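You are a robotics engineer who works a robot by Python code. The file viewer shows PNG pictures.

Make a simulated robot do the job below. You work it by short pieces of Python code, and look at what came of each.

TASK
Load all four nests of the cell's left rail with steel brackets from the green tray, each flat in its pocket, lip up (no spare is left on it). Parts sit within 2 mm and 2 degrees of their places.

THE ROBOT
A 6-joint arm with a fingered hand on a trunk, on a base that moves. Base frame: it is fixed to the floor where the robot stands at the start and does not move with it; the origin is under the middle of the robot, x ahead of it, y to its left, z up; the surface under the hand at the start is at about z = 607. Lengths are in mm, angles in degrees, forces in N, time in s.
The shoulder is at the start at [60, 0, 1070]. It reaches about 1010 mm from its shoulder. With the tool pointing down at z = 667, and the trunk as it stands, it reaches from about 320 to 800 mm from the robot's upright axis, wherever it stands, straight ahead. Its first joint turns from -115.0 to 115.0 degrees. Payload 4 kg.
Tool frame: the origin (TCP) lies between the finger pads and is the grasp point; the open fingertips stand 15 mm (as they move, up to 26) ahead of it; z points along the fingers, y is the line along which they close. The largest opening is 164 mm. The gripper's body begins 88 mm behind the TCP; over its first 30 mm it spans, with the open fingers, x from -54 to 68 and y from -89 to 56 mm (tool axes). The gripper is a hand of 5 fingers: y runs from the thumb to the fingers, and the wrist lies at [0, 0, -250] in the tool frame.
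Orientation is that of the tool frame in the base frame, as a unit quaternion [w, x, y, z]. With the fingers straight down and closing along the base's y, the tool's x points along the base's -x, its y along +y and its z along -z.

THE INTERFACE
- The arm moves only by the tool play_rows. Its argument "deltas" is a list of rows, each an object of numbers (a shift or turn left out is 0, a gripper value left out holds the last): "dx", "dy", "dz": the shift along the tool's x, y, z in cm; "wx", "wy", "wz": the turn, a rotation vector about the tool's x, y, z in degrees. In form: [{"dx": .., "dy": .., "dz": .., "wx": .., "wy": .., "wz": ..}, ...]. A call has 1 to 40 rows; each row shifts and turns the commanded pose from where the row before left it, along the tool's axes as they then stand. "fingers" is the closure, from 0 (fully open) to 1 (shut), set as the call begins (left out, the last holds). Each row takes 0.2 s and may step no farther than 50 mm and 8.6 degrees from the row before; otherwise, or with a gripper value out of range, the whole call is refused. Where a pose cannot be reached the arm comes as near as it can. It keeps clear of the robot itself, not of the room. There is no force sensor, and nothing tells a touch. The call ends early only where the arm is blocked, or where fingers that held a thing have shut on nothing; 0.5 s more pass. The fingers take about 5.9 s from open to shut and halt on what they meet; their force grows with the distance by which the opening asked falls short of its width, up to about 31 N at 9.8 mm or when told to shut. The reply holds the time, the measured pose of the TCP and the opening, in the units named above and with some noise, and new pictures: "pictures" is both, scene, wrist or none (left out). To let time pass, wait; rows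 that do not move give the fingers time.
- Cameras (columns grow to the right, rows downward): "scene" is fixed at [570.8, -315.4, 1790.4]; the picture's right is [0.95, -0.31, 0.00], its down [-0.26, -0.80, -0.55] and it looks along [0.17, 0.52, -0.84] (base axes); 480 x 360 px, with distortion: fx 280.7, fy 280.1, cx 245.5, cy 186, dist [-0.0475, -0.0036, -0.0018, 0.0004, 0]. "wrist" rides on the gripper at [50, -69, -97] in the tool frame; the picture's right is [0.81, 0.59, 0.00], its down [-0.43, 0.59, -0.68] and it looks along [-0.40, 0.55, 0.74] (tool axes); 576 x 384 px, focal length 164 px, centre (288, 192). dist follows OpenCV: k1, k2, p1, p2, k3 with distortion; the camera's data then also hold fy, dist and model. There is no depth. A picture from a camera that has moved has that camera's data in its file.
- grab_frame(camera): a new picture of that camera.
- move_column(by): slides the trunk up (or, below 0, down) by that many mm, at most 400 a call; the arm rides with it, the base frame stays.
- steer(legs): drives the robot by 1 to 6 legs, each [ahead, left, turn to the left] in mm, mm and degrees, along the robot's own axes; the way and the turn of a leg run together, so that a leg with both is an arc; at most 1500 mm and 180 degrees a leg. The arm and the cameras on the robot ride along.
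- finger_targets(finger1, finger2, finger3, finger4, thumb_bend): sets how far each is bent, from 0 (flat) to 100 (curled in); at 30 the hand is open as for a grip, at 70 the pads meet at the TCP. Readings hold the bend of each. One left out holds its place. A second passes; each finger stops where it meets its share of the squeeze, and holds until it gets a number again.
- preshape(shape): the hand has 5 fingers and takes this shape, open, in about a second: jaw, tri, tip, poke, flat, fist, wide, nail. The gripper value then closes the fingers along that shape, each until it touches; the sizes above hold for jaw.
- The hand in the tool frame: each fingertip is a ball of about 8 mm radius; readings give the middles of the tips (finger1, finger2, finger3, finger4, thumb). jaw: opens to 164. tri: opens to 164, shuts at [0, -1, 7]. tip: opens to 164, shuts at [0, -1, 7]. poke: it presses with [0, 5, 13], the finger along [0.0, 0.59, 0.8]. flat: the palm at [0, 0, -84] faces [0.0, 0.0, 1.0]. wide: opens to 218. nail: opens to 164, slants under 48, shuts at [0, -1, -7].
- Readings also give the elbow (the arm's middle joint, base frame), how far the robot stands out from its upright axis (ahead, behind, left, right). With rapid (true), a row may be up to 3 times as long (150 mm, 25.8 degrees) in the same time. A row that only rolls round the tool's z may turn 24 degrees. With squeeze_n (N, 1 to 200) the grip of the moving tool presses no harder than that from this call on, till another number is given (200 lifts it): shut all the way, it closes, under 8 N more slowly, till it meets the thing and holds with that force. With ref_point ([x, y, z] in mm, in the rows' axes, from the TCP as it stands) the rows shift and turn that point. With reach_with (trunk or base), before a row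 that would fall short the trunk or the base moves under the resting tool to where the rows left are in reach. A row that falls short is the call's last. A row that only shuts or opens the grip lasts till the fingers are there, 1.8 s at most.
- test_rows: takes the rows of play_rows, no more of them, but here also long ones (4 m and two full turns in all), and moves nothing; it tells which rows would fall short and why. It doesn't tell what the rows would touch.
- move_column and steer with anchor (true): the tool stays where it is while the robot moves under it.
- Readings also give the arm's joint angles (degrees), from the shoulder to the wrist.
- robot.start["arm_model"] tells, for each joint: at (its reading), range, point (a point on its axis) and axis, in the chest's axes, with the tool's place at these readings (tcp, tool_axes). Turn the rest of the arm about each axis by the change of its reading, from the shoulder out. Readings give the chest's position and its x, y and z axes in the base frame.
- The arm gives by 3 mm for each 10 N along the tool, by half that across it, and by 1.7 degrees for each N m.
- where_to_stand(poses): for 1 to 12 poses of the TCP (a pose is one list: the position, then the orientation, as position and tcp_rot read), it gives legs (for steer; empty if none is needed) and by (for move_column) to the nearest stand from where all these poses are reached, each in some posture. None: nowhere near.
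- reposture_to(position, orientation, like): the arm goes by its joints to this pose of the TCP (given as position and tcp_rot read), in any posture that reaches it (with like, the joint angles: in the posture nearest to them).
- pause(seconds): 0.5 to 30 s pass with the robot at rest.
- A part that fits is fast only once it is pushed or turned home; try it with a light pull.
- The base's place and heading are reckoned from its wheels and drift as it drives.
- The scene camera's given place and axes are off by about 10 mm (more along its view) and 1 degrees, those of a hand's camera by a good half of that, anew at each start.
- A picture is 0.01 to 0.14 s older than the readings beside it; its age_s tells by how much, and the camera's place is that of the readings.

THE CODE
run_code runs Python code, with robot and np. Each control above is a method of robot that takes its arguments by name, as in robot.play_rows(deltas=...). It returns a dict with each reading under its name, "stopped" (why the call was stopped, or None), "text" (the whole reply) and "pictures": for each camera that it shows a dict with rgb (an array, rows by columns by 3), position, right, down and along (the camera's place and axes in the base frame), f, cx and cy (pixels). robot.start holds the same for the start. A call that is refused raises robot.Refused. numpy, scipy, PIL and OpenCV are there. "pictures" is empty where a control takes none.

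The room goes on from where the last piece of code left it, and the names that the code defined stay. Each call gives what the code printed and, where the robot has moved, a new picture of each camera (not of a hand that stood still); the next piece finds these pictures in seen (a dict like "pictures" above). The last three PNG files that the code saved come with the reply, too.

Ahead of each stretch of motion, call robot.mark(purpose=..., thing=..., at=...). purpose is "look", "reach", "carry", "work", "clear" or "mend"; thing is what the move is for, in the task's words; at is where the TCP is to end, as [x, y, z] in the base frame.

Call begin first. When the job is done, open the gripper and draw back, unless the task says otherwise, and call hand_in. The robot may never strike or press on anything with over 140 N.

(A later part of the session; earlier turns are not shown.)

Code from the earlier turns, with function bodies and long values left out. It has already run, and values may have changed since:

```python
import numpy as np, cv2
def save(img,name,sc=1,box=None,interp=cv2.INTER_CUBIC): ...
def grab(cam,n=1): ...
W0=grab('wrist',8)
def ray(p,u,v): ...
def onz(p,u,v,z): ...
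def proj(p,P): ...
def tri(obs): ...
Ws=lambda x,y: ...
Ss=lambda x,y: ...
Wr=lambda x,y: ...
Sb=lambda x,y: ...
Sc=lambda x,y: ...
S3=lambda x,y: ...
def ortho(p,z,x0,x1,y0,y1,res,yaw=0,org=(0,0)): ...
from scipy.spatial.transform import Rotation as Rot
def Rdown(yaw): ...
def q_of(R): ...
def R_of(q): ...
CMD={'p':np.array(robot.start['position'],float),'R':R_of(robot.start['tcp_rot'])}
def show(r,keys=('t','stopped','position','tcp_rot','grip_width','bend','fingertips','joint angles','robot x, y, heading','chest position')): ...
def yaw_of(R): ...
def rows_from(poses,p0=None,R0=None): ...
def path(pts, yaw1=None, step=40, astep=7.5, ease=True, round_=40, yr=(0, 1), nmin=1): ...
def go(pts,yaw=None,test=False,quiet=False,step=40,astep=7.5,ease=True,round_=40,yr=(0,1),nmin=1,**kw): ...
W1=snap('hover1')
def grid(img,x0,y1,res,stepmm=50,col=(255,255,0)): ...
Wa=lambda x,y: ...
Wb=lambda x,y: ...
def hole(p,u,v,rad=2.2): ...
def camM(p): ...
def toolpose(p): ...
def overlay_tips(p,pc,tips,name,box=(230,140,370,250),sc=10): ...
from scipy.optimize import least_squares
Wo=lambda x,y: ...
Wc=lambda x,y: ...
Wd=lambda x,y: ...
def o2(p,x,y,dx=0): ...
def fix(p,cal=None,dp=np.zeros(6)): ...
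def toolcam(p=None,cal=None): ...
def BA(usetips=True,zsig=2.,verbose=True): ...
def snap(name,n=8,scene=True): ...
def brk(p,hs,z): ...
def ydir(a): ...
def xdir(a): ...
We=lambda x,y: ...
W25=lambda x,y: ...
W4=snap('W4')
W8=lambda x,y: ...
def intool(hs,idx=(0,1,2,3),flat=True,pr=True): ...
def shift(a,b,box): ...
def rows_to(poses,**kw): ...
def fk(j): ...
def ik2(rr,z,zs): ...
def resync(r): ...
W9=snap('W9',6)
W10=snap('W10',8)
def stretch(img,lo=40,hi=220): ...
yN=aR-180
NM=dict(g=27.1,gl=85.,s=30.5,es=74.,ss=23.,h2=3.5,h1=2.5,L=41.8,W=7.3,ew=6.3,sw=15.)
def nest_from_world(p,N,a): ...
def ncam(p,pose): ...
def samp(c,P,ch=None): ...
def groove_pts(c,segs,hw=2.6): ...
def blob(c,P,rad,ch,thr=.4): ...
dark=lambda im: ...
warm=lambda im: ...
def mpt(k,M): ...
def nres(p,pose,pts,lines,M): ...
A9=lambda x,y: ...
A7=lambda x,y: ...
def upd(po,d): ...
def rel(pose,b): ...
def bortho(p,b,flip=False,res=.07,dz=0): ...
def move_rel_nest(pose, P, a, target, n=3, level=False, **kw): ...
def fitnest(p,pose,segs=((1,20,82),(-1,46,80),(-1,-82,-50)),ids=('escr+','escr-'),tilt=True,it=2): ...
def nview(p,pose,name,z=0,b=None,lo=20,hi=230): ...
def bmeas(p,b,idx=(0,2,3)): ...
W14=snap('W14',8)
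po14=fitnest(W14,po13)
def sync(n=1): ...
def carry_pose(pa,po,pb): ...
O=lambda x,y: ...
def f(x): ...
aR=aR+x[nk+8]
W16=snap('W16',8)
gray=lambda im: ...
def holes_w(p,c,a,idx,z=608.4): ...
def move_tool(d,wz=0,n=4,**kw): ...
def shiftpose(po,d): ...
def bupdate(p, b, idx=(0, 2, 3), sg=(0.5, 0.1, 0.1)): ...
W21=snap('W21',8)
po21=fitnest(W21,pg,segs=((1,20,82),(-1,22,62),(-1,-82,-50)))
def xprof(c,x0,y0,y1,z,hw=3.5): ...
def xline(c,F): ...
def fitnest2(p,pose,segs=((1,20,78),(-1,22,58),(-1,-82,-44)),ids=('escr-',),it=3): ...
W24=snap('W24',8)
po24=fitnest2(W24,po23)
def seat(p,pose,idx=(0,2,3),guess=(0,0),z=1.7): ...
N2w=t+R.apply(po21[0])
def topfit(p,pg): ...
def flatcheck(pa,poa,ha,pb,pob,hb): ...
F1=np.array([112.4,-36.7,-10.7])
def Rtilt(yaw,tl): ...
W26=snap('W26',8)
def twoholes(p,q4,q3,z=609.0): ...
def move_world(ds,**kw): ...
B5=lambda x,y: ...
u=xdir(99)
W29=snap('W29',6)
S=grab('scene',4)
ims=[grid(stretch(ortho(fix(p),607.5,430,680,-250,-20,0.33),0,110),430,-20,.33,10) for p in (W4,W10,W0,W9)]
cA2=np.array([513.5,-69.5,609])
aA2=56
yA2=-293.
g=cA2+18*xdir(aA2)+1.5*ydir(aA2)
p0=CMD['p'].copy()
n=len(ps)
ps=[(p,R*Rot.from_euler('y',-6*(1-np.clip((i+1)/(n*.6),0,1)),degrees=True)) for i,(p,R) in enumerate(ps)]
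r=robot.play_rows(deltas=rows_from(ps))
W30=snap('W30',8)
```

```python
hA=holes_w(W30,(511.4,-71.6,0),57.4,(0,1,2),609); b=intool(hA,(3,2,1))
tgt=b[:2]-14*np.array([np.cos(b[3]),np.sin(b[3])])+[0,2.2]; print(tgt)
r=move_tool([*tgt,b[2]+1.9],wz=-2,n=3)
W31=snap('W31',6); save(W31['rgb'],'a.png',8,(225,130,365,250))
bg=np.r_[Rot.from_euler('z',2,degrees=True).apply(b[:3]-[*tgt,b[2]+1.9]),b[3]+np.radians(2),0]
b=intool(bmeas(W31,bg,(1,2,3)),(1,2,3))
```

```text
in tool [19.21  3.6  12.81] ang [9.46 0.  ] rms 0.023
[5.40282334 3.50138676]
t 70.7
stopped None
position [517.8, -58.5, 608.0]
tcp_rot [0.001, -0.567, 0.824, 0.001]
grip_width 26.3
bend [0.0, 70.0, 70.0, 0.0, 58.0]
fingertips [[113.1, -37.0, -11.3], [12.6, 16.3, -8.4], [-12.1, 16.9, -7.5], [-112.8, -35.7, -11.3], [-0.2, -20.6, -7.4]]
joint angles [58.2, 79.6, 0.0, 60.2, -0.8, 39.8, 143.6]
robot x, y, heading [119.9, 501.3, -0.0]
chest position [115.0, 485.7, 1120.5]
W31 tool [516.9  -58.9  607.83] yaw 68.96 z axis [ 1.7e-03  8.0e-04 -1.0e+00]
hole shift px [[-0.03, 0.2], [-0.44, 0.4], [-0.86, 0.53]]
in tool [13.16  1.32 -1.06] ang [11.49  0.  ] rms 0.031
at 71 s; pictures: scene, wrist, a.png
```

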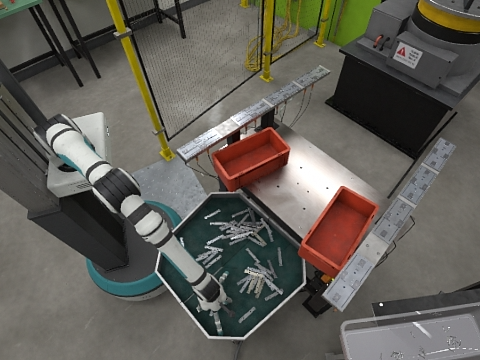

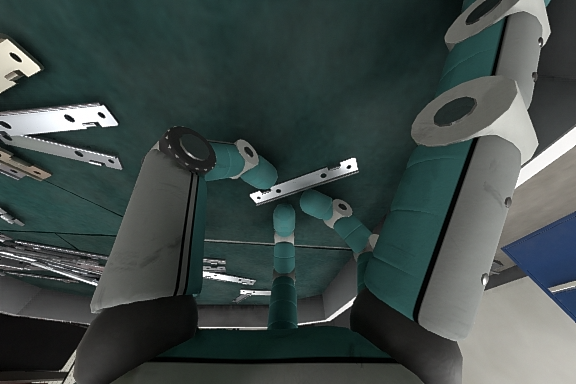

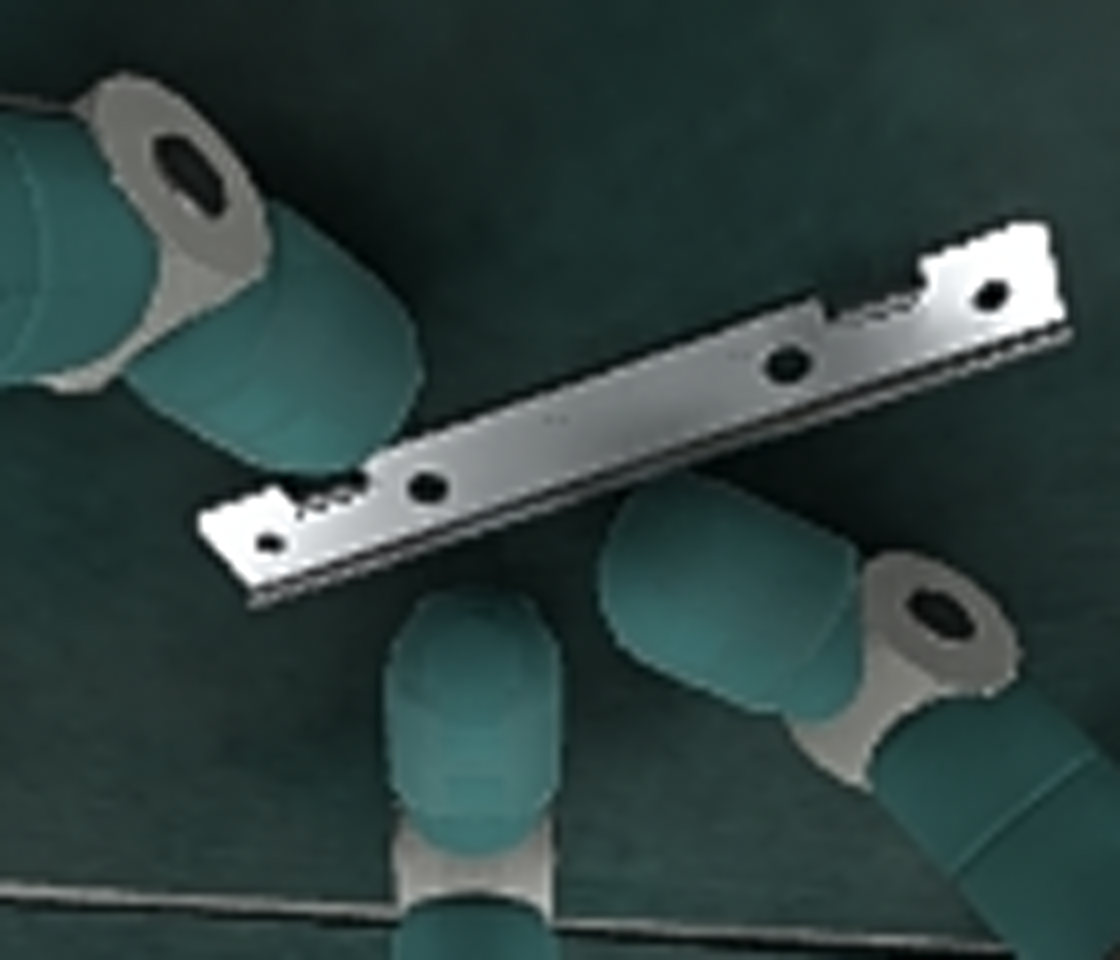

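```python
N3=N2w+208*xdir(aR); N4=N2w+417*xdir(aR); print(N3,N4)
ddz=float(np.clip(b[2]+2.7,-1,2)); print(ddz)
r=robot.play_rows(deltas=[dict(dz=ddz/10),{},{},{},{}],fingers=1.0,squeeze_n=5); show(r); sync()
W32=snap('W32',4); save(W32['rgb'],'a.png',8,(225,130,365,250))
if 7<r['grip_width']<14:
    robot.mark(purpose='carry',thing='steel bracket to the third nest of the left rail',at=[float(N3[0]),float(N3[1]),906])
    r=robot.play_rows(deltas=[dict(dz=-.8)]*7); show(r); sync()
    W33=snap('W33',8); save(W33['rgb'],'b.png',8,(225,130,365,250))
```

```text
[1079.14116019  703.01393232  902.78860813] [1271.01390048  785.8743664   902.78860813]
1.640455282284674
t 72.2
stopped None
position [517.5, -58.6, 607.5]
tcp_rot [0.001, -0.566, 0.824, -0.002]
grip_width 10.7
bend [10.0, 73.0, 73.0, 10.0, 62.0]
fingertips [[107.6, -35.4, -6.1], [6.6, 11.4, -8.2], [-6.8, 11.0, -7.5], [-108.3, -34.9, -5.4], [0.5, -13.4, -6.9]]
joint angles [58.3, 79.6, 0.0, 60.2, -0.7, 39.6, 143.6]
robot x, y, heading [119.9, 501.3, -0.0]
chest position [114.9, 485.9, 1120.5]
W32 tool [516.61 -59.01 607.34] yaw 68.91 z axis [ 3.3e-03 -8.0e-04 -1.0e+00]
t 74.0
stopped None
position [517.0, -58.3, 662.5]
tcp_rot [0.0, -0.566, 0.824, -0.002]
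grip_width 9.7
bend [24.0, 73.0, 73.0, 15.0, 62.0]
fingertips [[93.2, -29.4, 3.7], [8.5, 11.1, -7.2], [-8.0, 10.5, -7.5], [-102.8, -31.9, -1.7], [0.5, -13.4, -6.9]]
joint angles [58.2, 71.5, 0.0, 67.1, -0.7, 40.9, 143.6]
robot x, y, heading [119.9, 501.3, -0.0]
chest position [114.9, 485.8, 1120.5]
W33 tool [515.4  -59.02 664.04] yaw 68.98 z axis [ 9.0e-04  1.8e-03 -1.0e+00]
at 74 s; pictures: scene, wrist, a.png, b.png
```

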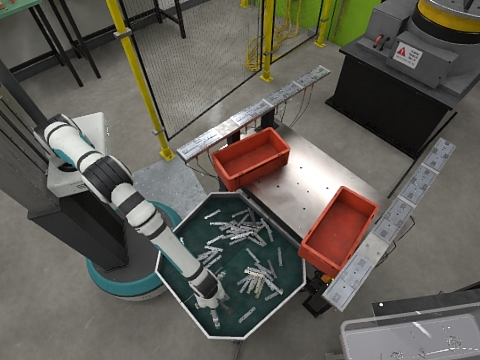

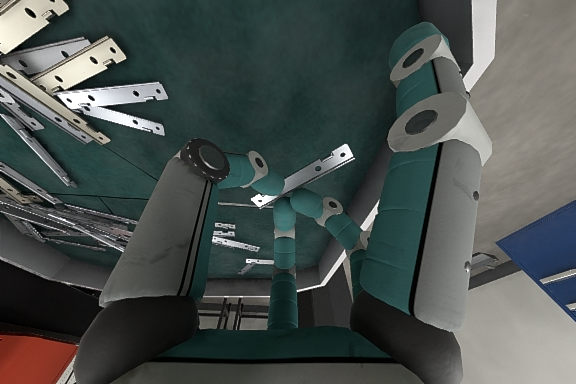

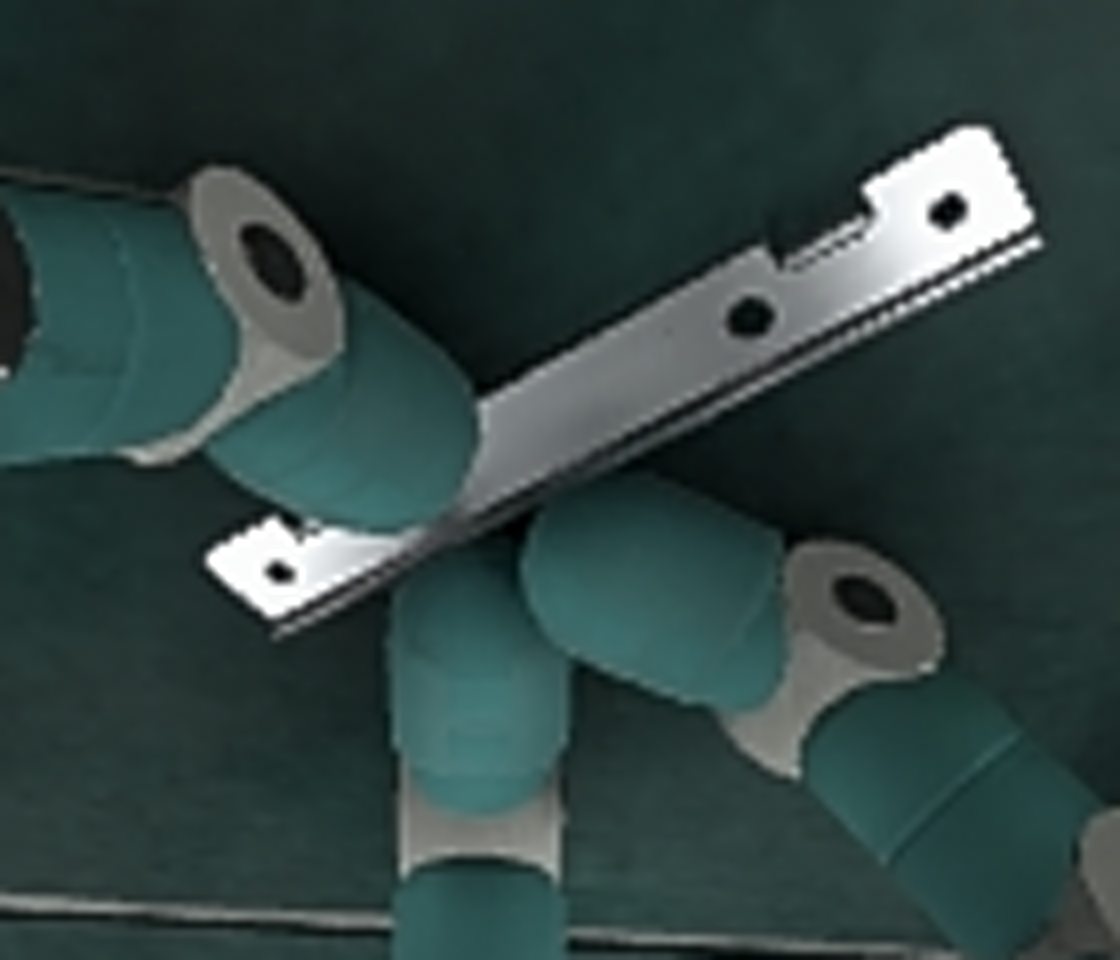

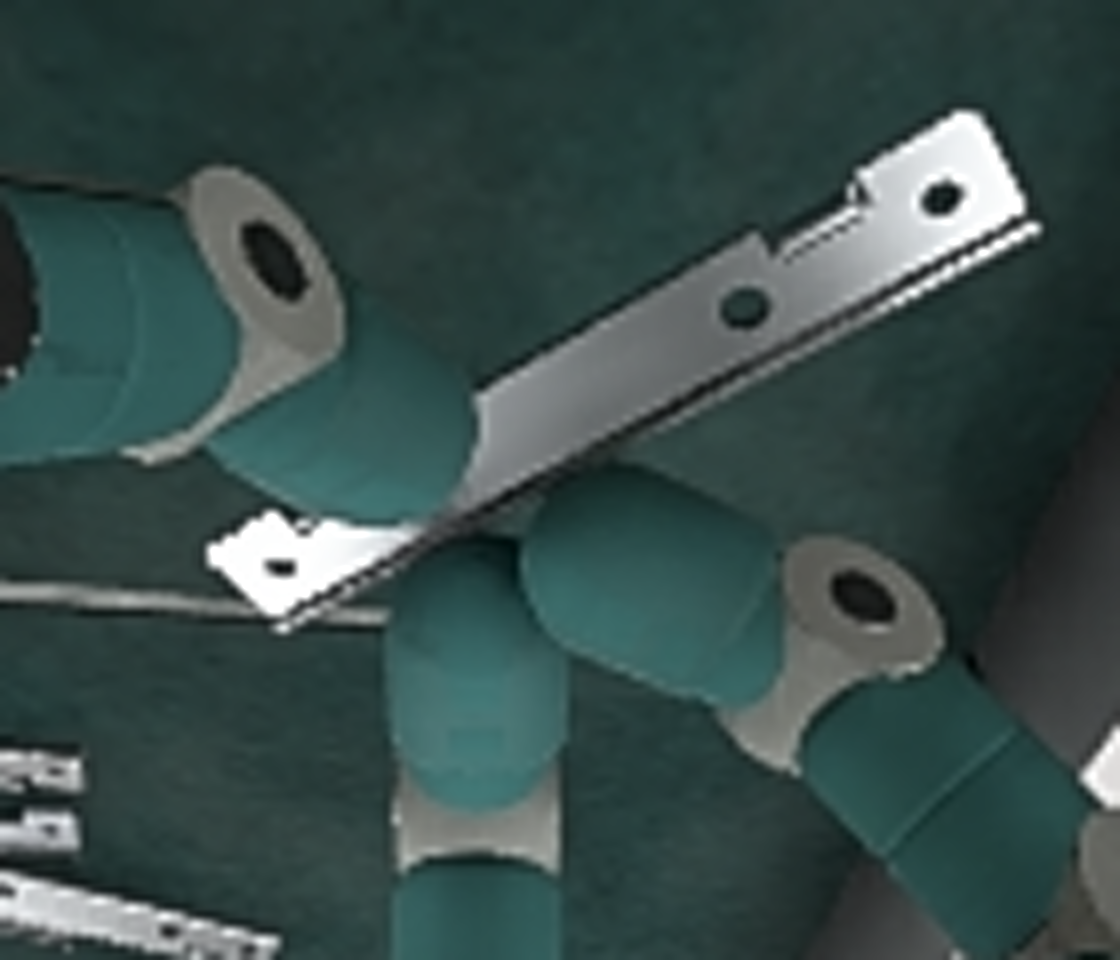

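```python
b3=intool([hole(W33,*W8(*q),rad=rr) for q,rr in [((281,567),2.6),((744,308),4),((941,199),3.6)]],(0,2,3)); b3=intool(bmeas(W33,b3),(0,2,3))
intool([hole(W32,*W8(*q),rad=rr) for q,rr in [((279,571),2.6),((749,317),4),((947,211),3.6)]],(0,2,3))
pc=fix(W10)
for k,q,z in [('foot a',(918,210),0),('foot b',(993,300),0),('foot c',(878,258),0),('tray leg foot',(650,135),0),('plate corner',(862,255),0),('base edge',(700,85),20),('base edge',(840,10),20),('post2',(1680,355),0),('frame corner',(480,97),480),('frame corner',(480,97),550),('table corner',(998,360),700),('table edge',(1165,520),700),('box a',(1028,342),600),('box b',(1128,468),600),('rail corner',(737,225),900),('cable',(795,243),830),('cable',(960,275),700)]:
    print(k,onz(pc,*S3(*q),z).round(0))
S=grab('scene',6); img=cv2.resize(S['rgb'],None,fx=3,fy=3,interpolation=cv2.INTER_CUBIC)
def dots(img,p,P,col,sc=3):
    for u,v in proj(p,P): cv2.circle(img,(int((u+.5)*sc),int((v+.5)*sc)),1,col,-1)
th=np.linspace(0,6.28,90)
for cx,cy,col in[(115,486,(255,0,0)),(295,710,(0,255,0)),(505,890,(0,0,255))]:
    for z in(0,250): dots(img,S,np.c_[cx+308*np.cos(th),cy+308*np.sin(th),z+0*th],col)
for z in (950,1020):
    for a_,b_ in [((-100,-150),(190,-150)),((190,-150),(190,150)),((190,150),(-100,150))]:
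        dots(img,S,[[115+a_[0]+(b_[0]-a_[0])*t,486+a_[1]+(b_[1]-a_[1])*t,z] for t in np.linspace(0,1,30)],(255,255,0))
save(img,'a.png')
for nm,p,q in[('W16',W16,(263,316)),('W26',W26,(260,316)),('W1',W1,(329,300))]:
    o,d=ray(fix(p),*q); print(nm,(o+d*(1290-o[1])/d[1]).round(0))
save(grid(ortho(fix(W21),0,-300,1100,100,1300,1.2),-300,1300,1.2,100),'b.png')
```

```text
in tool [12.81 -2.87 -1.57] ang [-0.23  0.  ] rms 0.05
hole shift px [[-0.02, -0.04], [0.09, -0.03], [0.01, -0.05]]
in tool [12.85 -2.9  -1.58] ang [-0.21  0.  ] rms 0.028
in tool [12.8  -2.46 -2.23] ang [0.47 0.  ] rms 0.023
foot a [659. 595.   0.]
foot b [852. 682.   0.]
foot c [697. 503.   0.]
tray leg foot [391. 229.   0.]
plate corner [681. 477.   0.]
base edge [379. 342.  20.]
base edge [396. 570.  20.]
post2 [1534. 1973.    0.]
frame corner [371. 255. 480.]
frame corner [389. 290. 550.]
table corner [678. 590. 700.]
table edge [883. 698. 700.]
box a [715. 629. 600.]
box b [888. 703. 600.]
rail corner [527. 509. 900.]
cable [544. 510. 830.]
cable [614. 580. 700.]
W16 [ 384. 1290.  501.]
W26 [ 391. 1290.  572.]
W1 [ 401. 1290.  475.]
at 74 s; pictures: a.png, b.png
```

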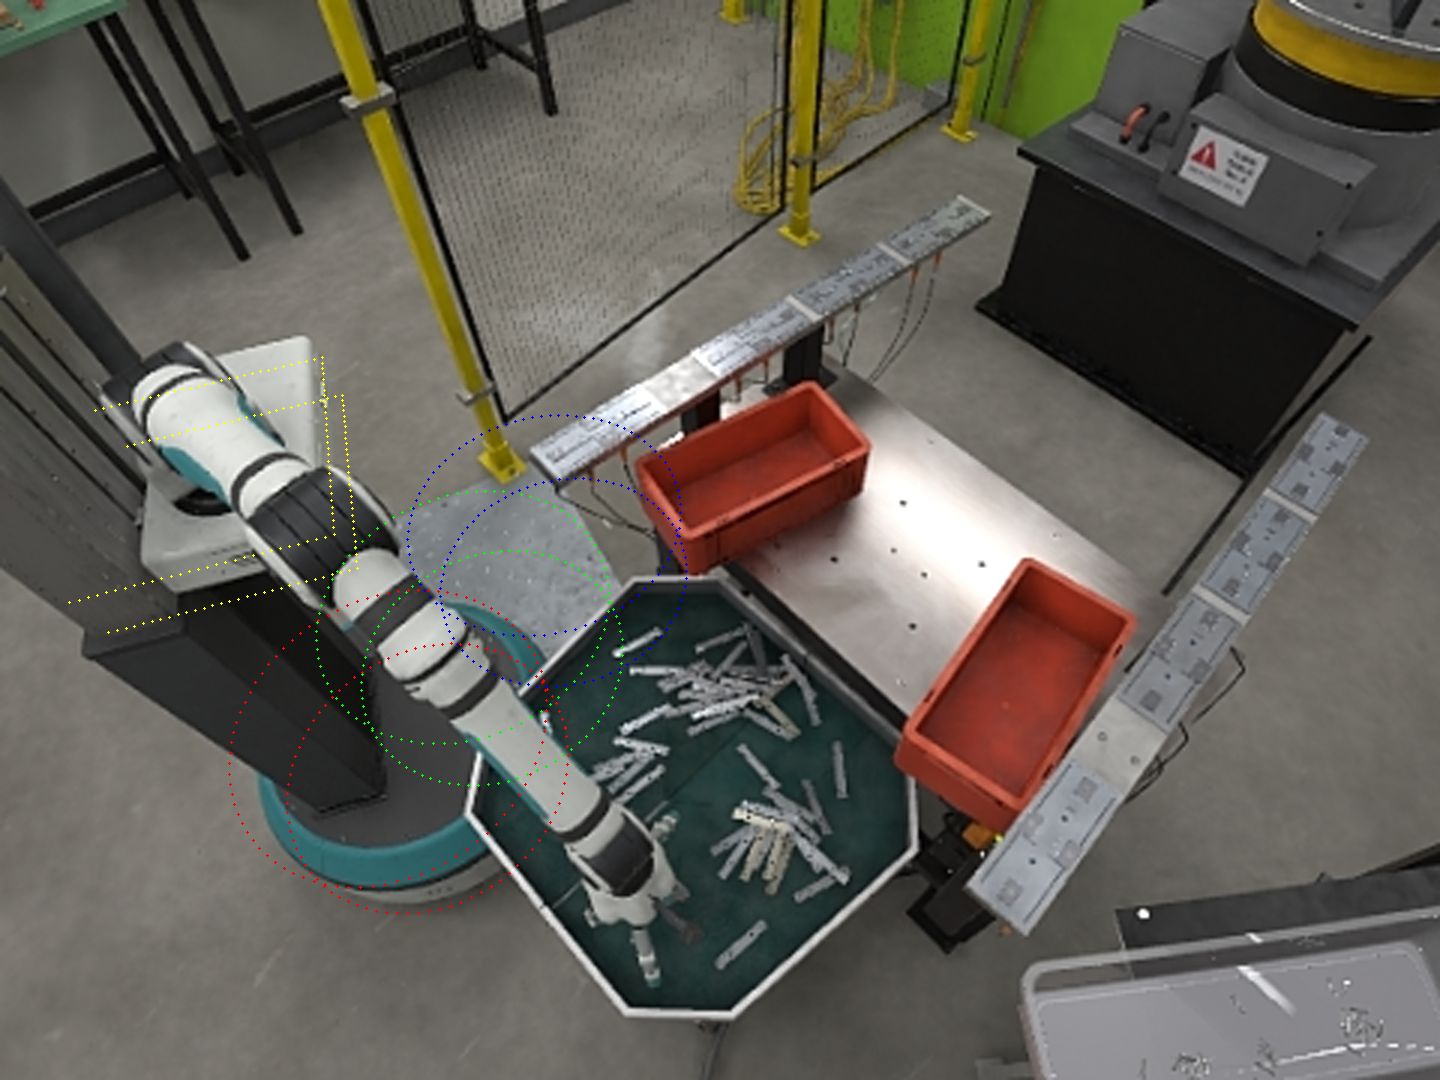

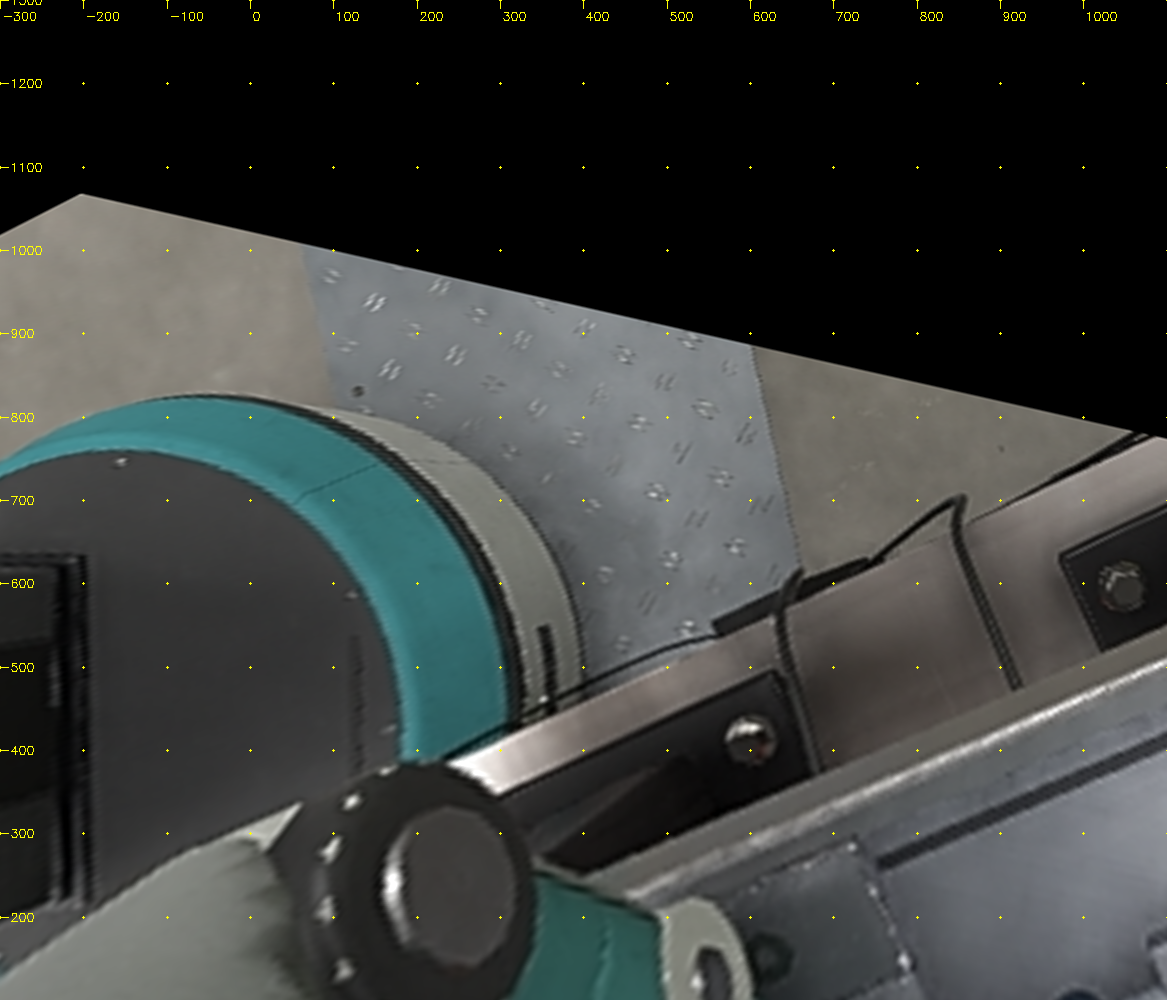

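```python
leg=np.array([185,226,0.])
g=N3-Rdown(yN).apply(b3[:3])-leg; g[2]=946
pts=[(525,-35,800),(660,180,950),g]
go(pts,yN,step=42,astep=8.3,round_=110,yr=(0.03,.97),test=True)
r=go(pts,yN,step=42,astep=8.3,round_=110,yr=(0.03,.97)); sync()
assert r['stopped'] is None and r['position'][2]>938
r=robot.steer(legs=[[float(leg[0]),float(leg[1]),0]]); show(r); sync()
W34=snap('W34',8); pg=nest_from_world(W34,N3,aR); nview(W34,pg,'a.png',b=b3)
```

```text
21 every row is in reach
fingertips at the last pose, as now bent (base frame): [[958.0, 533.0, 944.0], [897.0, 462.0, 954.0], [883.0, 456.0, 954.0], [778.0, 459.0, 949.0], [880.0, 481.0, 954.0]]
t 78.8
stopped None
position [882.5, 469.5, 949.6]
tcp_rot [-0.003, 0.98, 0.201, -0.002]
grip_width 9.7
bend [24.0, 73.0, 73.0, 15.0, 62.0]
fingertips [[93.2, -29.4, 3.7], [8.5, 11.1, -7.2], [-8.2, 10.4, -6.9], [-102.8, -31.9, -1.7], [0.5, -13.4, -6.9]]
joint angles [1.7, 55.5, 0.0, 53.1, -0.3, 72.0, 65.6]
robot x, y, heading [119.9, 501.3, -0.0]
chest position [115.6, 487.4, 1119.9]
rows 21 err [-1.   0.2  3.6] yaw -156.82
t 81.1
stopped None
position [1065.8, 702.0, 948.4]
tcp_rot [-0.002, 0.979, 0.203, -0.002]
grip_width 9.9
bend [24.0, 73.0, 73.0, 15.0, 62.0]
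fingertips [[93.2, -29.4, 3.7], [8.5, 11.1, -7.2], [-8.2, 10.4, -6.9], [-102.8, -31.9, -1.7], [0.5, -13.4, -6.9]]
joint angles [2.5, 57.3, 0.0, 50.7, 0.2, 72.8, 64.3]
robot x, y, heading [300.5, 727.4, 0.3]
chest position [292.4, 728.4, 1122.2]
W34 tool [1066.11  700.52  949.17] yaw -156.49 z axis [-0.0045  0.0042 -1.    ]
at 81 s; pictures: scene, wrist, a.png
```

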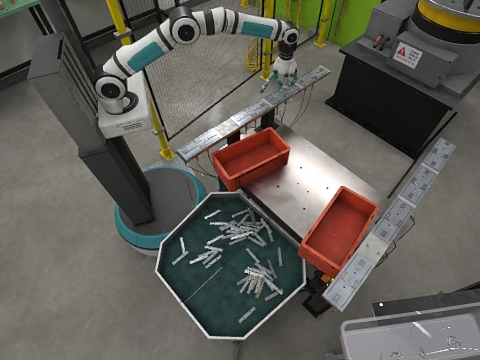

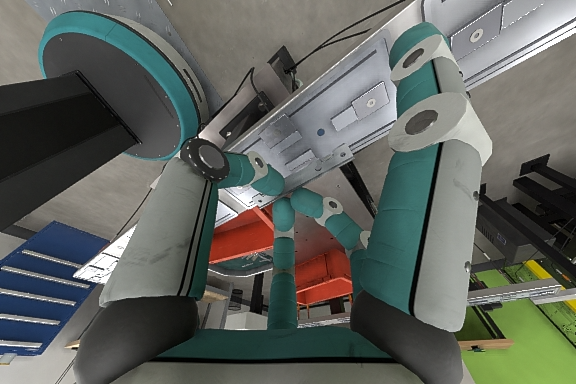

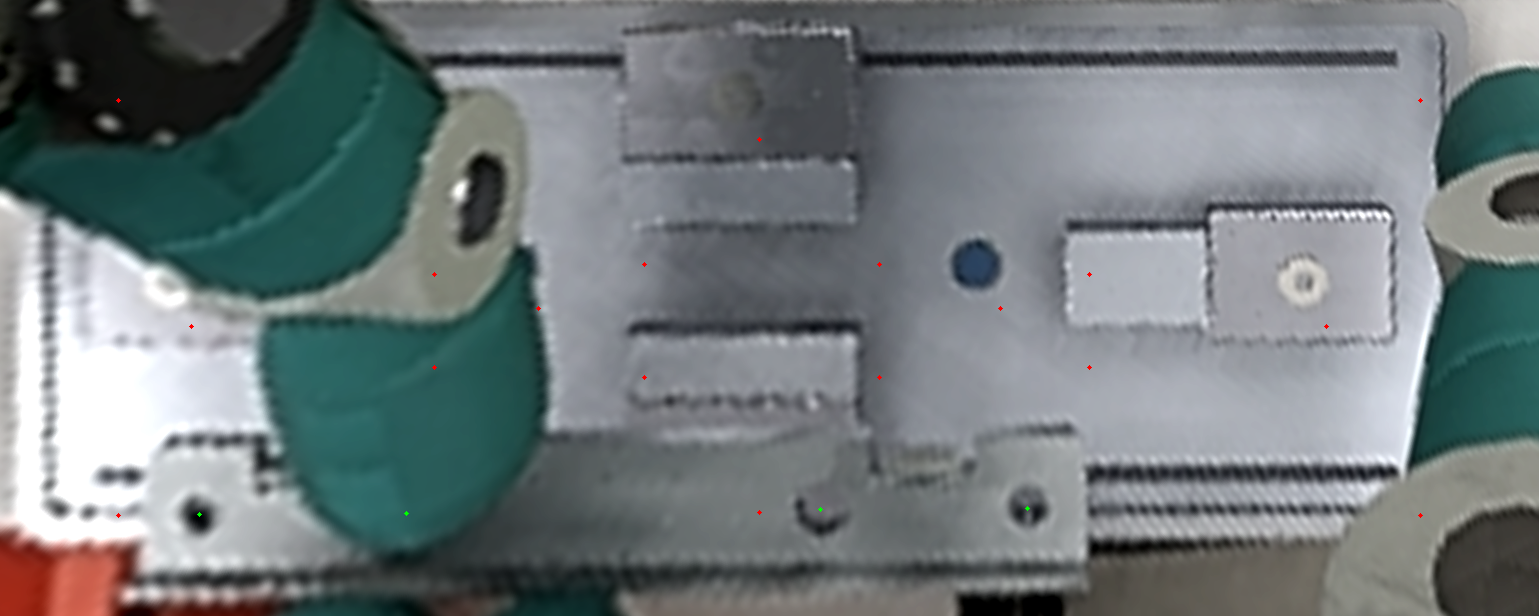

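```python
po34=fitnest(W34,shiftpose(pg,[-3.1,5.6,0]),ids=('escr+','sens+','sscr+'),segs=((1,20,82),(1,-38,-18),(-1,48,82),(-1,-84,-76)),it=3)
b3=bupdate(W34,b3,(0,3),(.2,.2)); P,a=rel(po34,b3)
r,pg=move_rel_nest(po34,P,a,(0,0,15),n=5); sync()
W35=snap('W35',8); po35=fitnest2(W35,pg,segs=((1,20,78),(-1,46,70),(-1,-82,-58))); b3=bupdate(W35,b3); P,a=rel(po35,b3); nview(W35,po35,'a.png',b=b3)
```

```text
nest fit rms 0.68 max 2.34
hole shift px [[-0.02, 0.16], [0.13, -0.19]]
in hand [12.93 -2.99 -1.71] -0.33
bracket in nest [ 3.06  0.31 47.77] ang 0.38 tool z in nest [-0.0023  0.006  -1.    ]
t 83.3
stopped None
position [1064.8, 698.9, 913.2]
tcp_rot [-0.001, 0.98, 0.2, -0.001]
grip_width 10.0
bend [24.0, 73.0, 73.0, 15.0, 62.0]
fingertips [[93.2, -29.4, 3.7], [8.5, 11.1, -7.2], [-9.0, 11.3, -6.6], [-102.8, -31.9, -1.7], [0.5, -13.4, -6.9]]
joint angles [2.8, 59.3, 0.0, 52.3, 0.2, 69.2, 64.5]
robot x, y, heading [300.6, 727.5, 0.3]
chest position [292.4, 728.3, 1122.2]
W35 tool [1068.04  697.62  914.03] yaw -157.01 z axis [-0.0036  0.0046 -1.    ]
nest fit rms 1.79 max 7.65
hole shift px [[0.29, 0.73], [-0.01, -0.14], [-0.26, -0.32]]
in hand [12.93 -2.88 -1.65] -0.92
bracket in nest [ 1.58 -2.25 12.55] ang 0.41 tool z in nest [-0.0019  0.0036 -1.    ]
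at 83 s; pictures: scene, wrist, a.png
```

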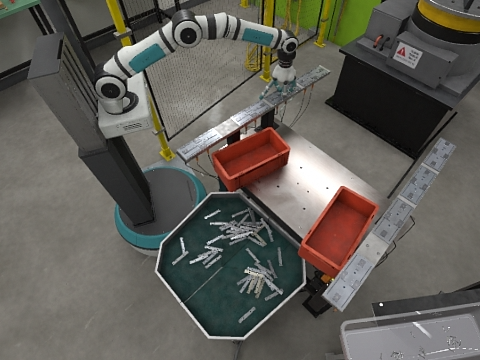

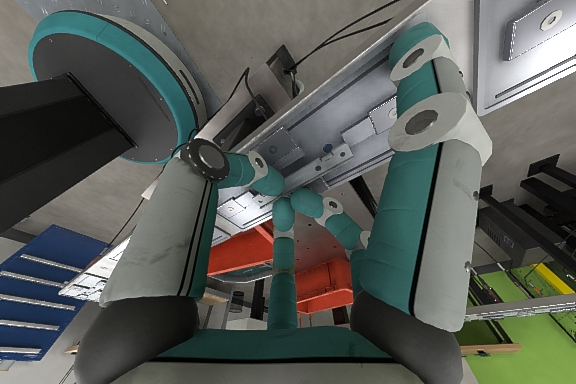

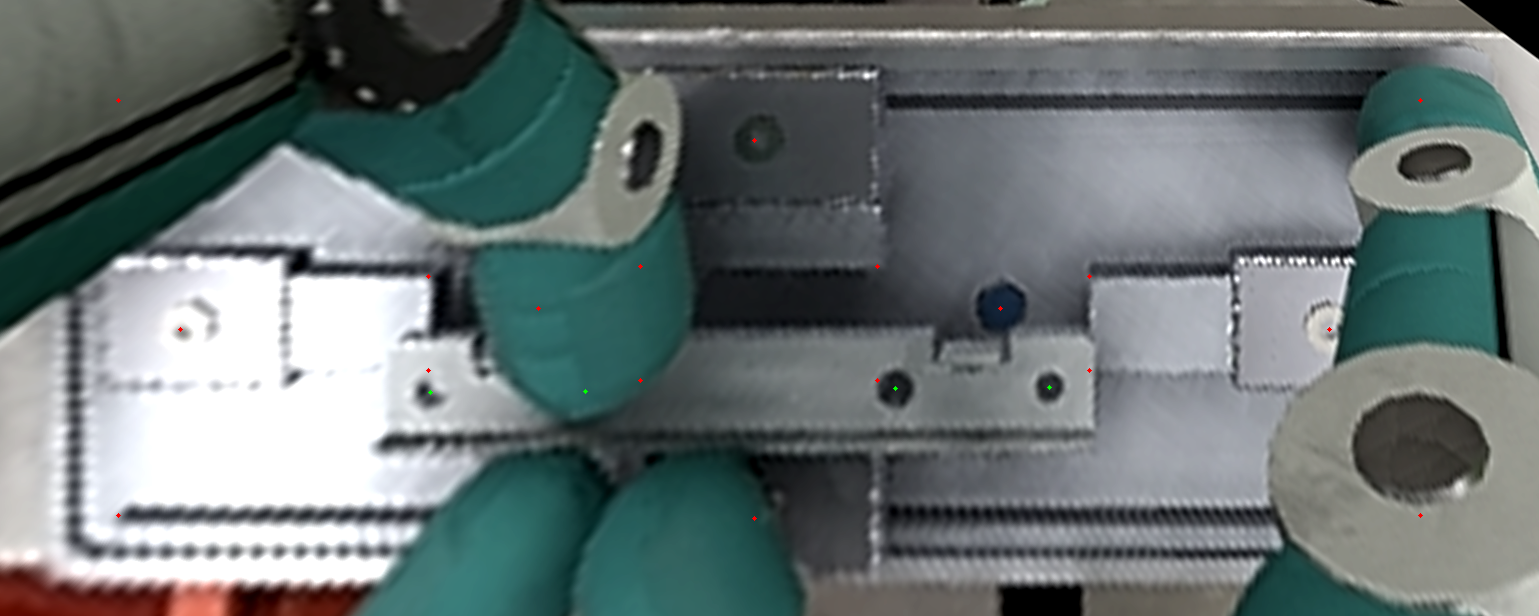

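```python
XF=[(59.5,-5,5,4.0),(15.,16.5,25,4.7),(-90.3,-24,-4,0.),(-58.6,-4,4,4.0)]
refs=[(W21,po21),(W24,fitnest(W24,po24)),(W14,fitnest(W14,po14))]
XA=np.array([[xline(ncam(*q),F) for F in XF] for q in refs]); print(XA.round(2)); XR=np.median(XA,0)
def fitnest3(p,pose,segs=((1,20,76),(-1,22,58),(-1,-82,-50)),ids=('escr-',),sgx=(.15,.4,.25,9),sgp=.3,it=3):
    for k in range(it):
        c=ncam(p,pose); P=[(i,blob(c,mpt(i,NM),5.5 if 'scr' in i else 5,warm if 'scr' in i else dark),sgp) for i in ids]; L=groove_pts(c,segs)
        XO=[proj(c,[xline(c,F),(F[1]+F[2])/2,F[3]])[0] for F in XF]
        up=toolpose(p)[1].inv().apply([0,0,1.])
        def f(d):
            q=upd(pose,d); cc=ncam(p,q)
            return np.r_[nres(p,q,P,L,NM),np.degrees(q[1].inv().apply(up)[:2])/.2,[(onz(cc,*uv,F[3])[0]-x0)/sg for uv,F,x0,sg in zip(XO,XF,XR,sgx)]]
        s=least_squares(f,np.zeros(6),loss='soft_l1'); pose=upd(pose,s.x)
    print('nest fit rms',np.sqrt(np.mean(s.fun**2)).round(2),'max',abs(s.fun).max().round(2),(s.fun[-4:]*sgx).round(2)); return pose
po35=fitnest3(W35,po35,segs=((1,20,76),(-1,22,62),(-1,-82,-48)),ids=()); P,a=rel(po35,b3)
r,pg=move_rel_nest(po35,P,0,(0,0,8.0),n=3); sync()
W36=snap('W36',8); po36=fitnest3(W36,pg,ids=()); b3=bupdate(W36,b3); P,a=rel(po36,b3); nview(W36,po36,'a.png',b=b3,hi=255)
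```

```text
nest fit rms 0.33 max 0.79
nest fit rms 0.32 max 0.7
[[ 59.75  16.   -90.85 -59.15]
 [ 59.75  16.05 -90.85 -58.95]
 [ 59.5   16.1  -90.9  -60.8 ]]
nest fit rms 1.36 max 6.25 [ 0.05 -2.5   0.01 -0.27]
bracket in nest [ 1.5  -2.09 12.86] ang 0.33 tool z in nest [-0.0027  0.0048 -1.    ]
t 84.2
stopped None
position [1062.6, 701.4, 910.6]
tcp_rot [-0.001, 0.98, 0.198, 0.001]
grip_width 10.0
bend [23.0, 73.0, 73.0, 15.0, 62.0]
fingertips [[93.1, -30.6, 3.0], [8.5, 11.1, -7.2], [-9.0, 11.3, -6.6], [-102.8, -31.9, -1.7], [0.5, -13.4, -6.9]]
joint angles [2.7, 58.8, 0.0, 53.6, 0.3, 68.2, 64.6]
robot x, y, heading [300.6, 727.5, 0.3]
chest position [292.1, 728.3, 1122.2]
W36 tool [1064.95  700.02  911.57] yaw -157.05 z axis [ 3.0e-04  4.4e-03 -1.0e+00]
nest fit rms 1.34 max 6.0 [ 0.05 -2.4   0.03 -0.16]
hole shift px [[-0.37, -0.03], [0.06, 0.07], [0.19, 0.07]]
in hand [12.98 -2.95 -1.77] -0.73
bracket in nest [-0.07  0.36 10.48] ang 0.03 tool z in nest [-3.0e-04  3.3e-03 -1.0e+00]
at 84 s; pictures: scene, wrist, a.png
```

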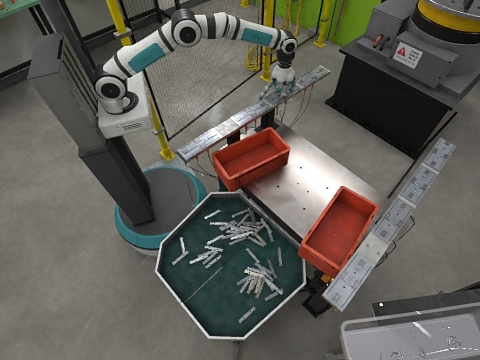

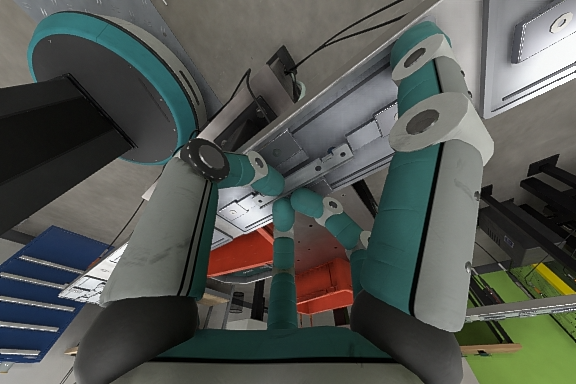

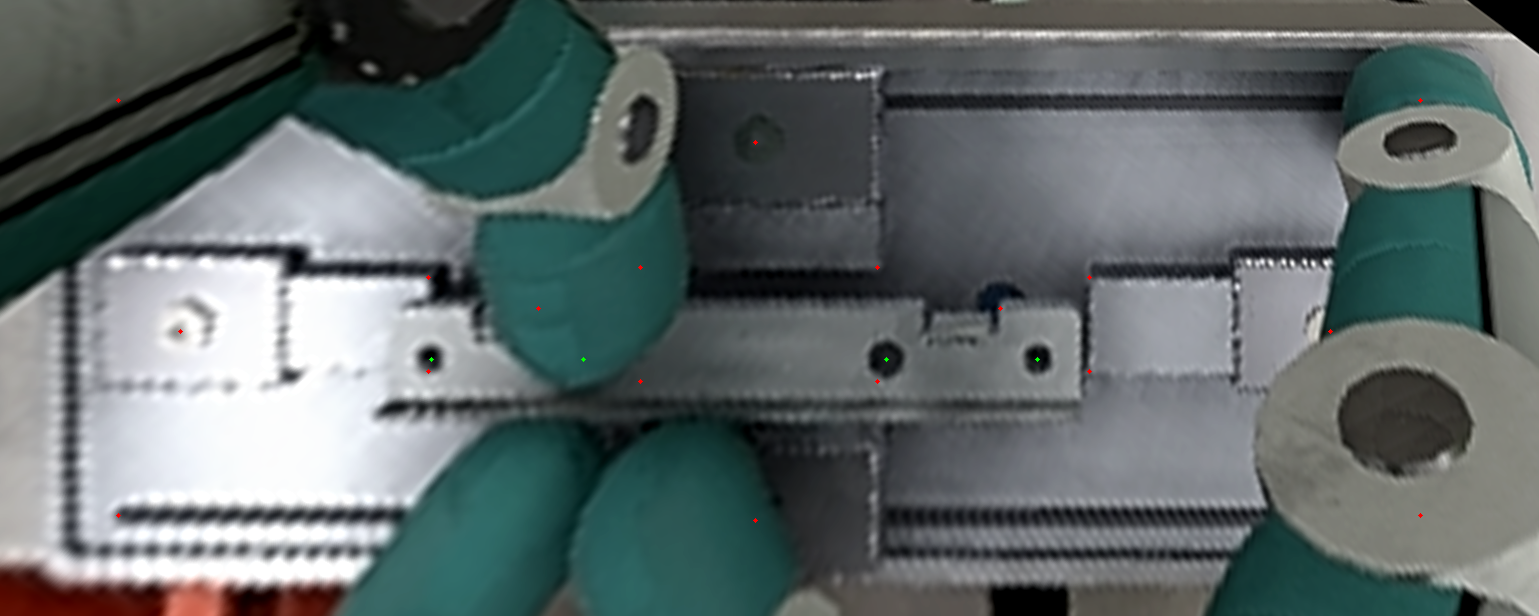

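```python
r,pg=move_rel_nest(po36,P,0,(0,0.1,5.0),n=2); sync()
W37=snap('W37',8); po37=fitnest3(W37,shiftpose(pg,[0,0,-1.5]),ids=(),sgx=(.15,9,.25,.5),segs=((1,20,70),(-1,22,58),(-1,-82,-50))); b3=bupdate(W37,b3); P,a=rel(po37,b3); nview(W37,po37,'a.png',b=b3,hi=255)
```

```text
t 84.9
stopped None
position [1063.1, 700.4, 909.4]
tcp_rot [-0.004, 0.98, 0.198, 0.004]
grip_width 9.9
bend [23.0, 73.0, 73.0, 15.0, 62.0]
fingertips [[94.0, -30.8, 2.6], [8.5, 11.1, -7.2], [-9.0, 11.3, -6.6], [-102.8, -31.9, -1.7], [0.5, -13.4, -6.9]]
joint angles [2.8, 58.7, 0.0, 54.3, 0.7, 67.2, 64.3]
robot x, y, heading [300.6, 727.5, 0.3]
chest position [293.0, 728.2, 1121.5]
W37 tool [1064.2   699.79  908.14] yaw -156.93 z axis [ 0.0081  0.0127 -0.9999]
nest fit rms 0.35 max 0.85 [ 0.    0.24  0.06 -0.33]
hole shift px [[-0.24, -0.21], [-0.1, 0.07], [-0.06, 0.27]]
in hand [12.88 -2.99 -1.73] -0.39
bracket in nest [-0.46  0.28  8.21] ang -0.16 tool z in nest [ 0.011   0.0082 -0.9999]
at 85 s; pictures: scene, wrist, a.png
```

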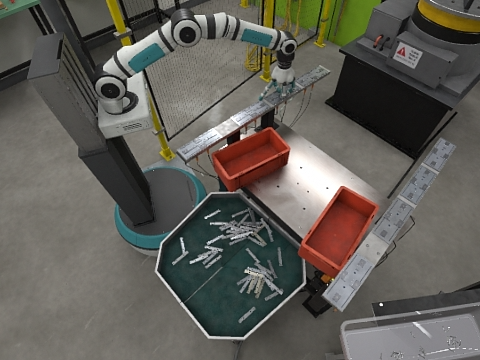

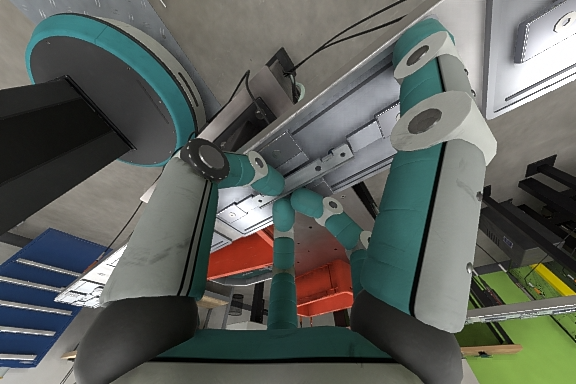

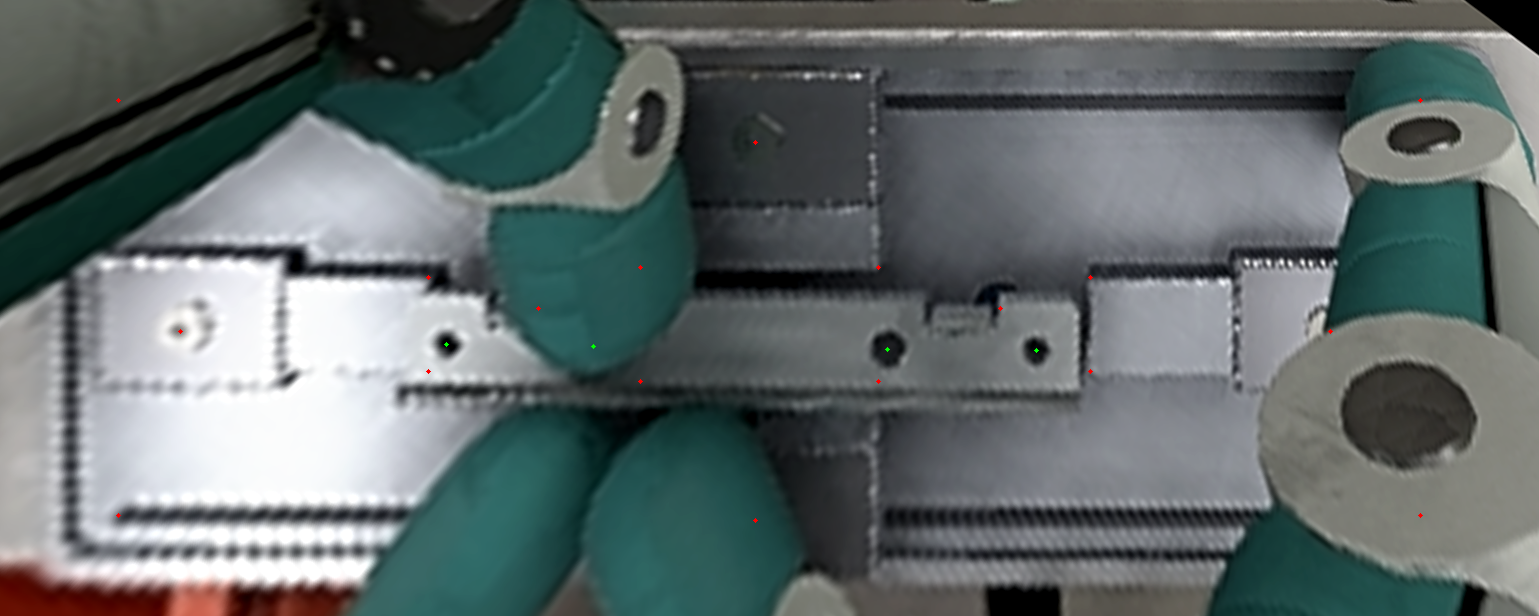

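```python
r=robot.finger_targets(finger1=0); show(r); sync()
W38=snap('W38',8); po38=fitnest3(W38,shiftpose(po37,[0,0,1]),ids=(),sgx=(.15,9,.25,.5),segs=((1,20,70),(-1,22,58),(-1,-82,-50)),it=4); b3=bupdate(W38,b3); P,a=rel(po38,b3); nview(W38,po38,'a.png',b=b3,hi=255)
```

```text
t 85.8
stopped None
position [1061.2, 699.4, 906.5]
tcp_rot [-0.002, 0.98, 0.199, -0.001]
grip_width 90.1
bend [15.0, 73.0, 72.0, 15.0, 62.0]
fingertips [[102.7, -32.1, -2.4], [8.5, 11.1, -7.2], [-7.5, 11.1, -6.5], [-102.8, -31.9, -1.7], [0.0, -13.7, -7.7]]
joint angles [2.7, 59.2, 0.0, 53.5, 0.3, 68.1, 64.6]
robot x, y, heading [300.6, 727.5, 0.3]
chest position [292.2, 728.9, 1122.3]
W38 tool [1063.12  699.64  906.8 ] yaw -157.02 z axis [-0.0035  0.0038 -1.    ]
nest fit rms 0.23 max 0.44 [ 0.01 -2.44  0.01 -0.09]
hole shift px [[0.8, 0.26], [0.78, 1.02], [0.89, 1.35]]
in hand [12.93 -2.08 -1.75] 0.05
bracket in nest [-0.49 -0.57  5.47] ang -0.75 tool z in nest [-0.0022  0.0046 -1.    ]
at 86 s; pictures: scene, wrist, a.png
```

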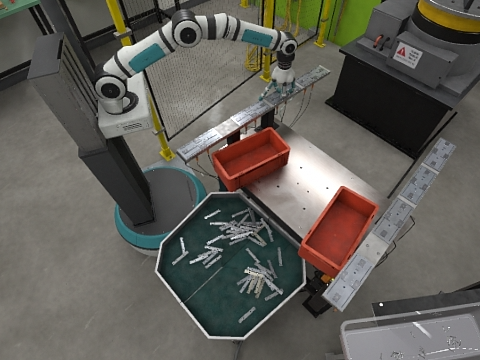

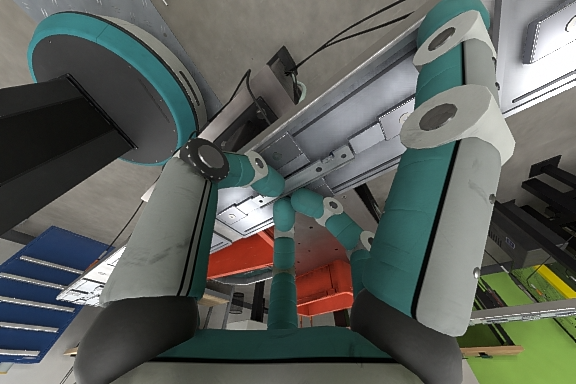

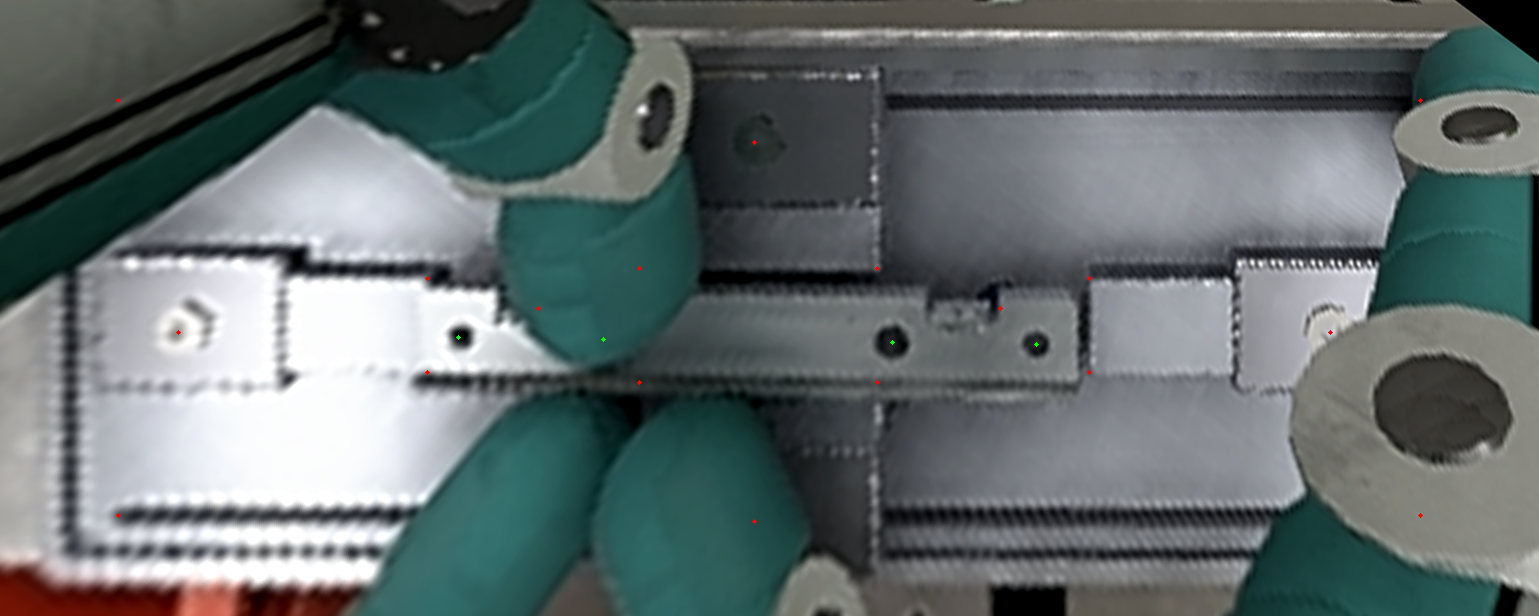

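```python
v=po38[1].apply([.3,.4,1.2])/10
r=robot.play_rows(deltas=[dict(dx=float(v[0]),dy=float(v[1]),dz=float(v[2]),wz=-0.9)]); show(r); sync()
W39=snap('W39',8); po39=fitnest3(W39,po38,ids=(),sgx=(.15,9,.25,.5),segs=((1,20,70),(-1,22,58),(-1,-82,-50)),it=4); b3=bupdate(W39,b3); P,a=rel(po39,b3); nview(W39,po39,'a.png',b=b3,hi=255)
```

```text
t 86.4
stopped None
position [1061.3, 699.2, 906.7]
tcp_rot [-0.001, 0.978, 0.207, -0.003]
grip_width 90.7
bend [15.0, 73.0, 72.0, 15.0, 62.0]
fingertips [[104.4, -33.0, -3.7], [8.5, 11.1, -7.2], [-7.5, 11.1, -6.5], [-102.8, -31.9, -1.7], [0.0, -13.7, -7.7]]
joint angles [2.7, 59.3, 0.0, 53.3, 0.1, 68.3, 63.8]
robot x, y, heading [300.6, 727.5, 0.3]
chest position [292.1, 728.9, 1122.2]
W39 tool [1064.13  699.05  906.05] yaw -156.22 z axis [-0.0043  0.0032 -1.    ]
nest fit rms 0.25 max 0.53 [-0.    0.57  0.05 -0.17]
hole shift px [[0.1, -0.05], [-0.08, -0.09], [-0.11, -0.09]]
in hand [12.9  -2.12 -1.71] -0.0
bracket in nest [-0.59 -0.36  5.74] ang 0.31 tool z in nest [-0.0045  0.0047 -1.    ]
at 86 s; pictures: scene, wrist, a.png
```

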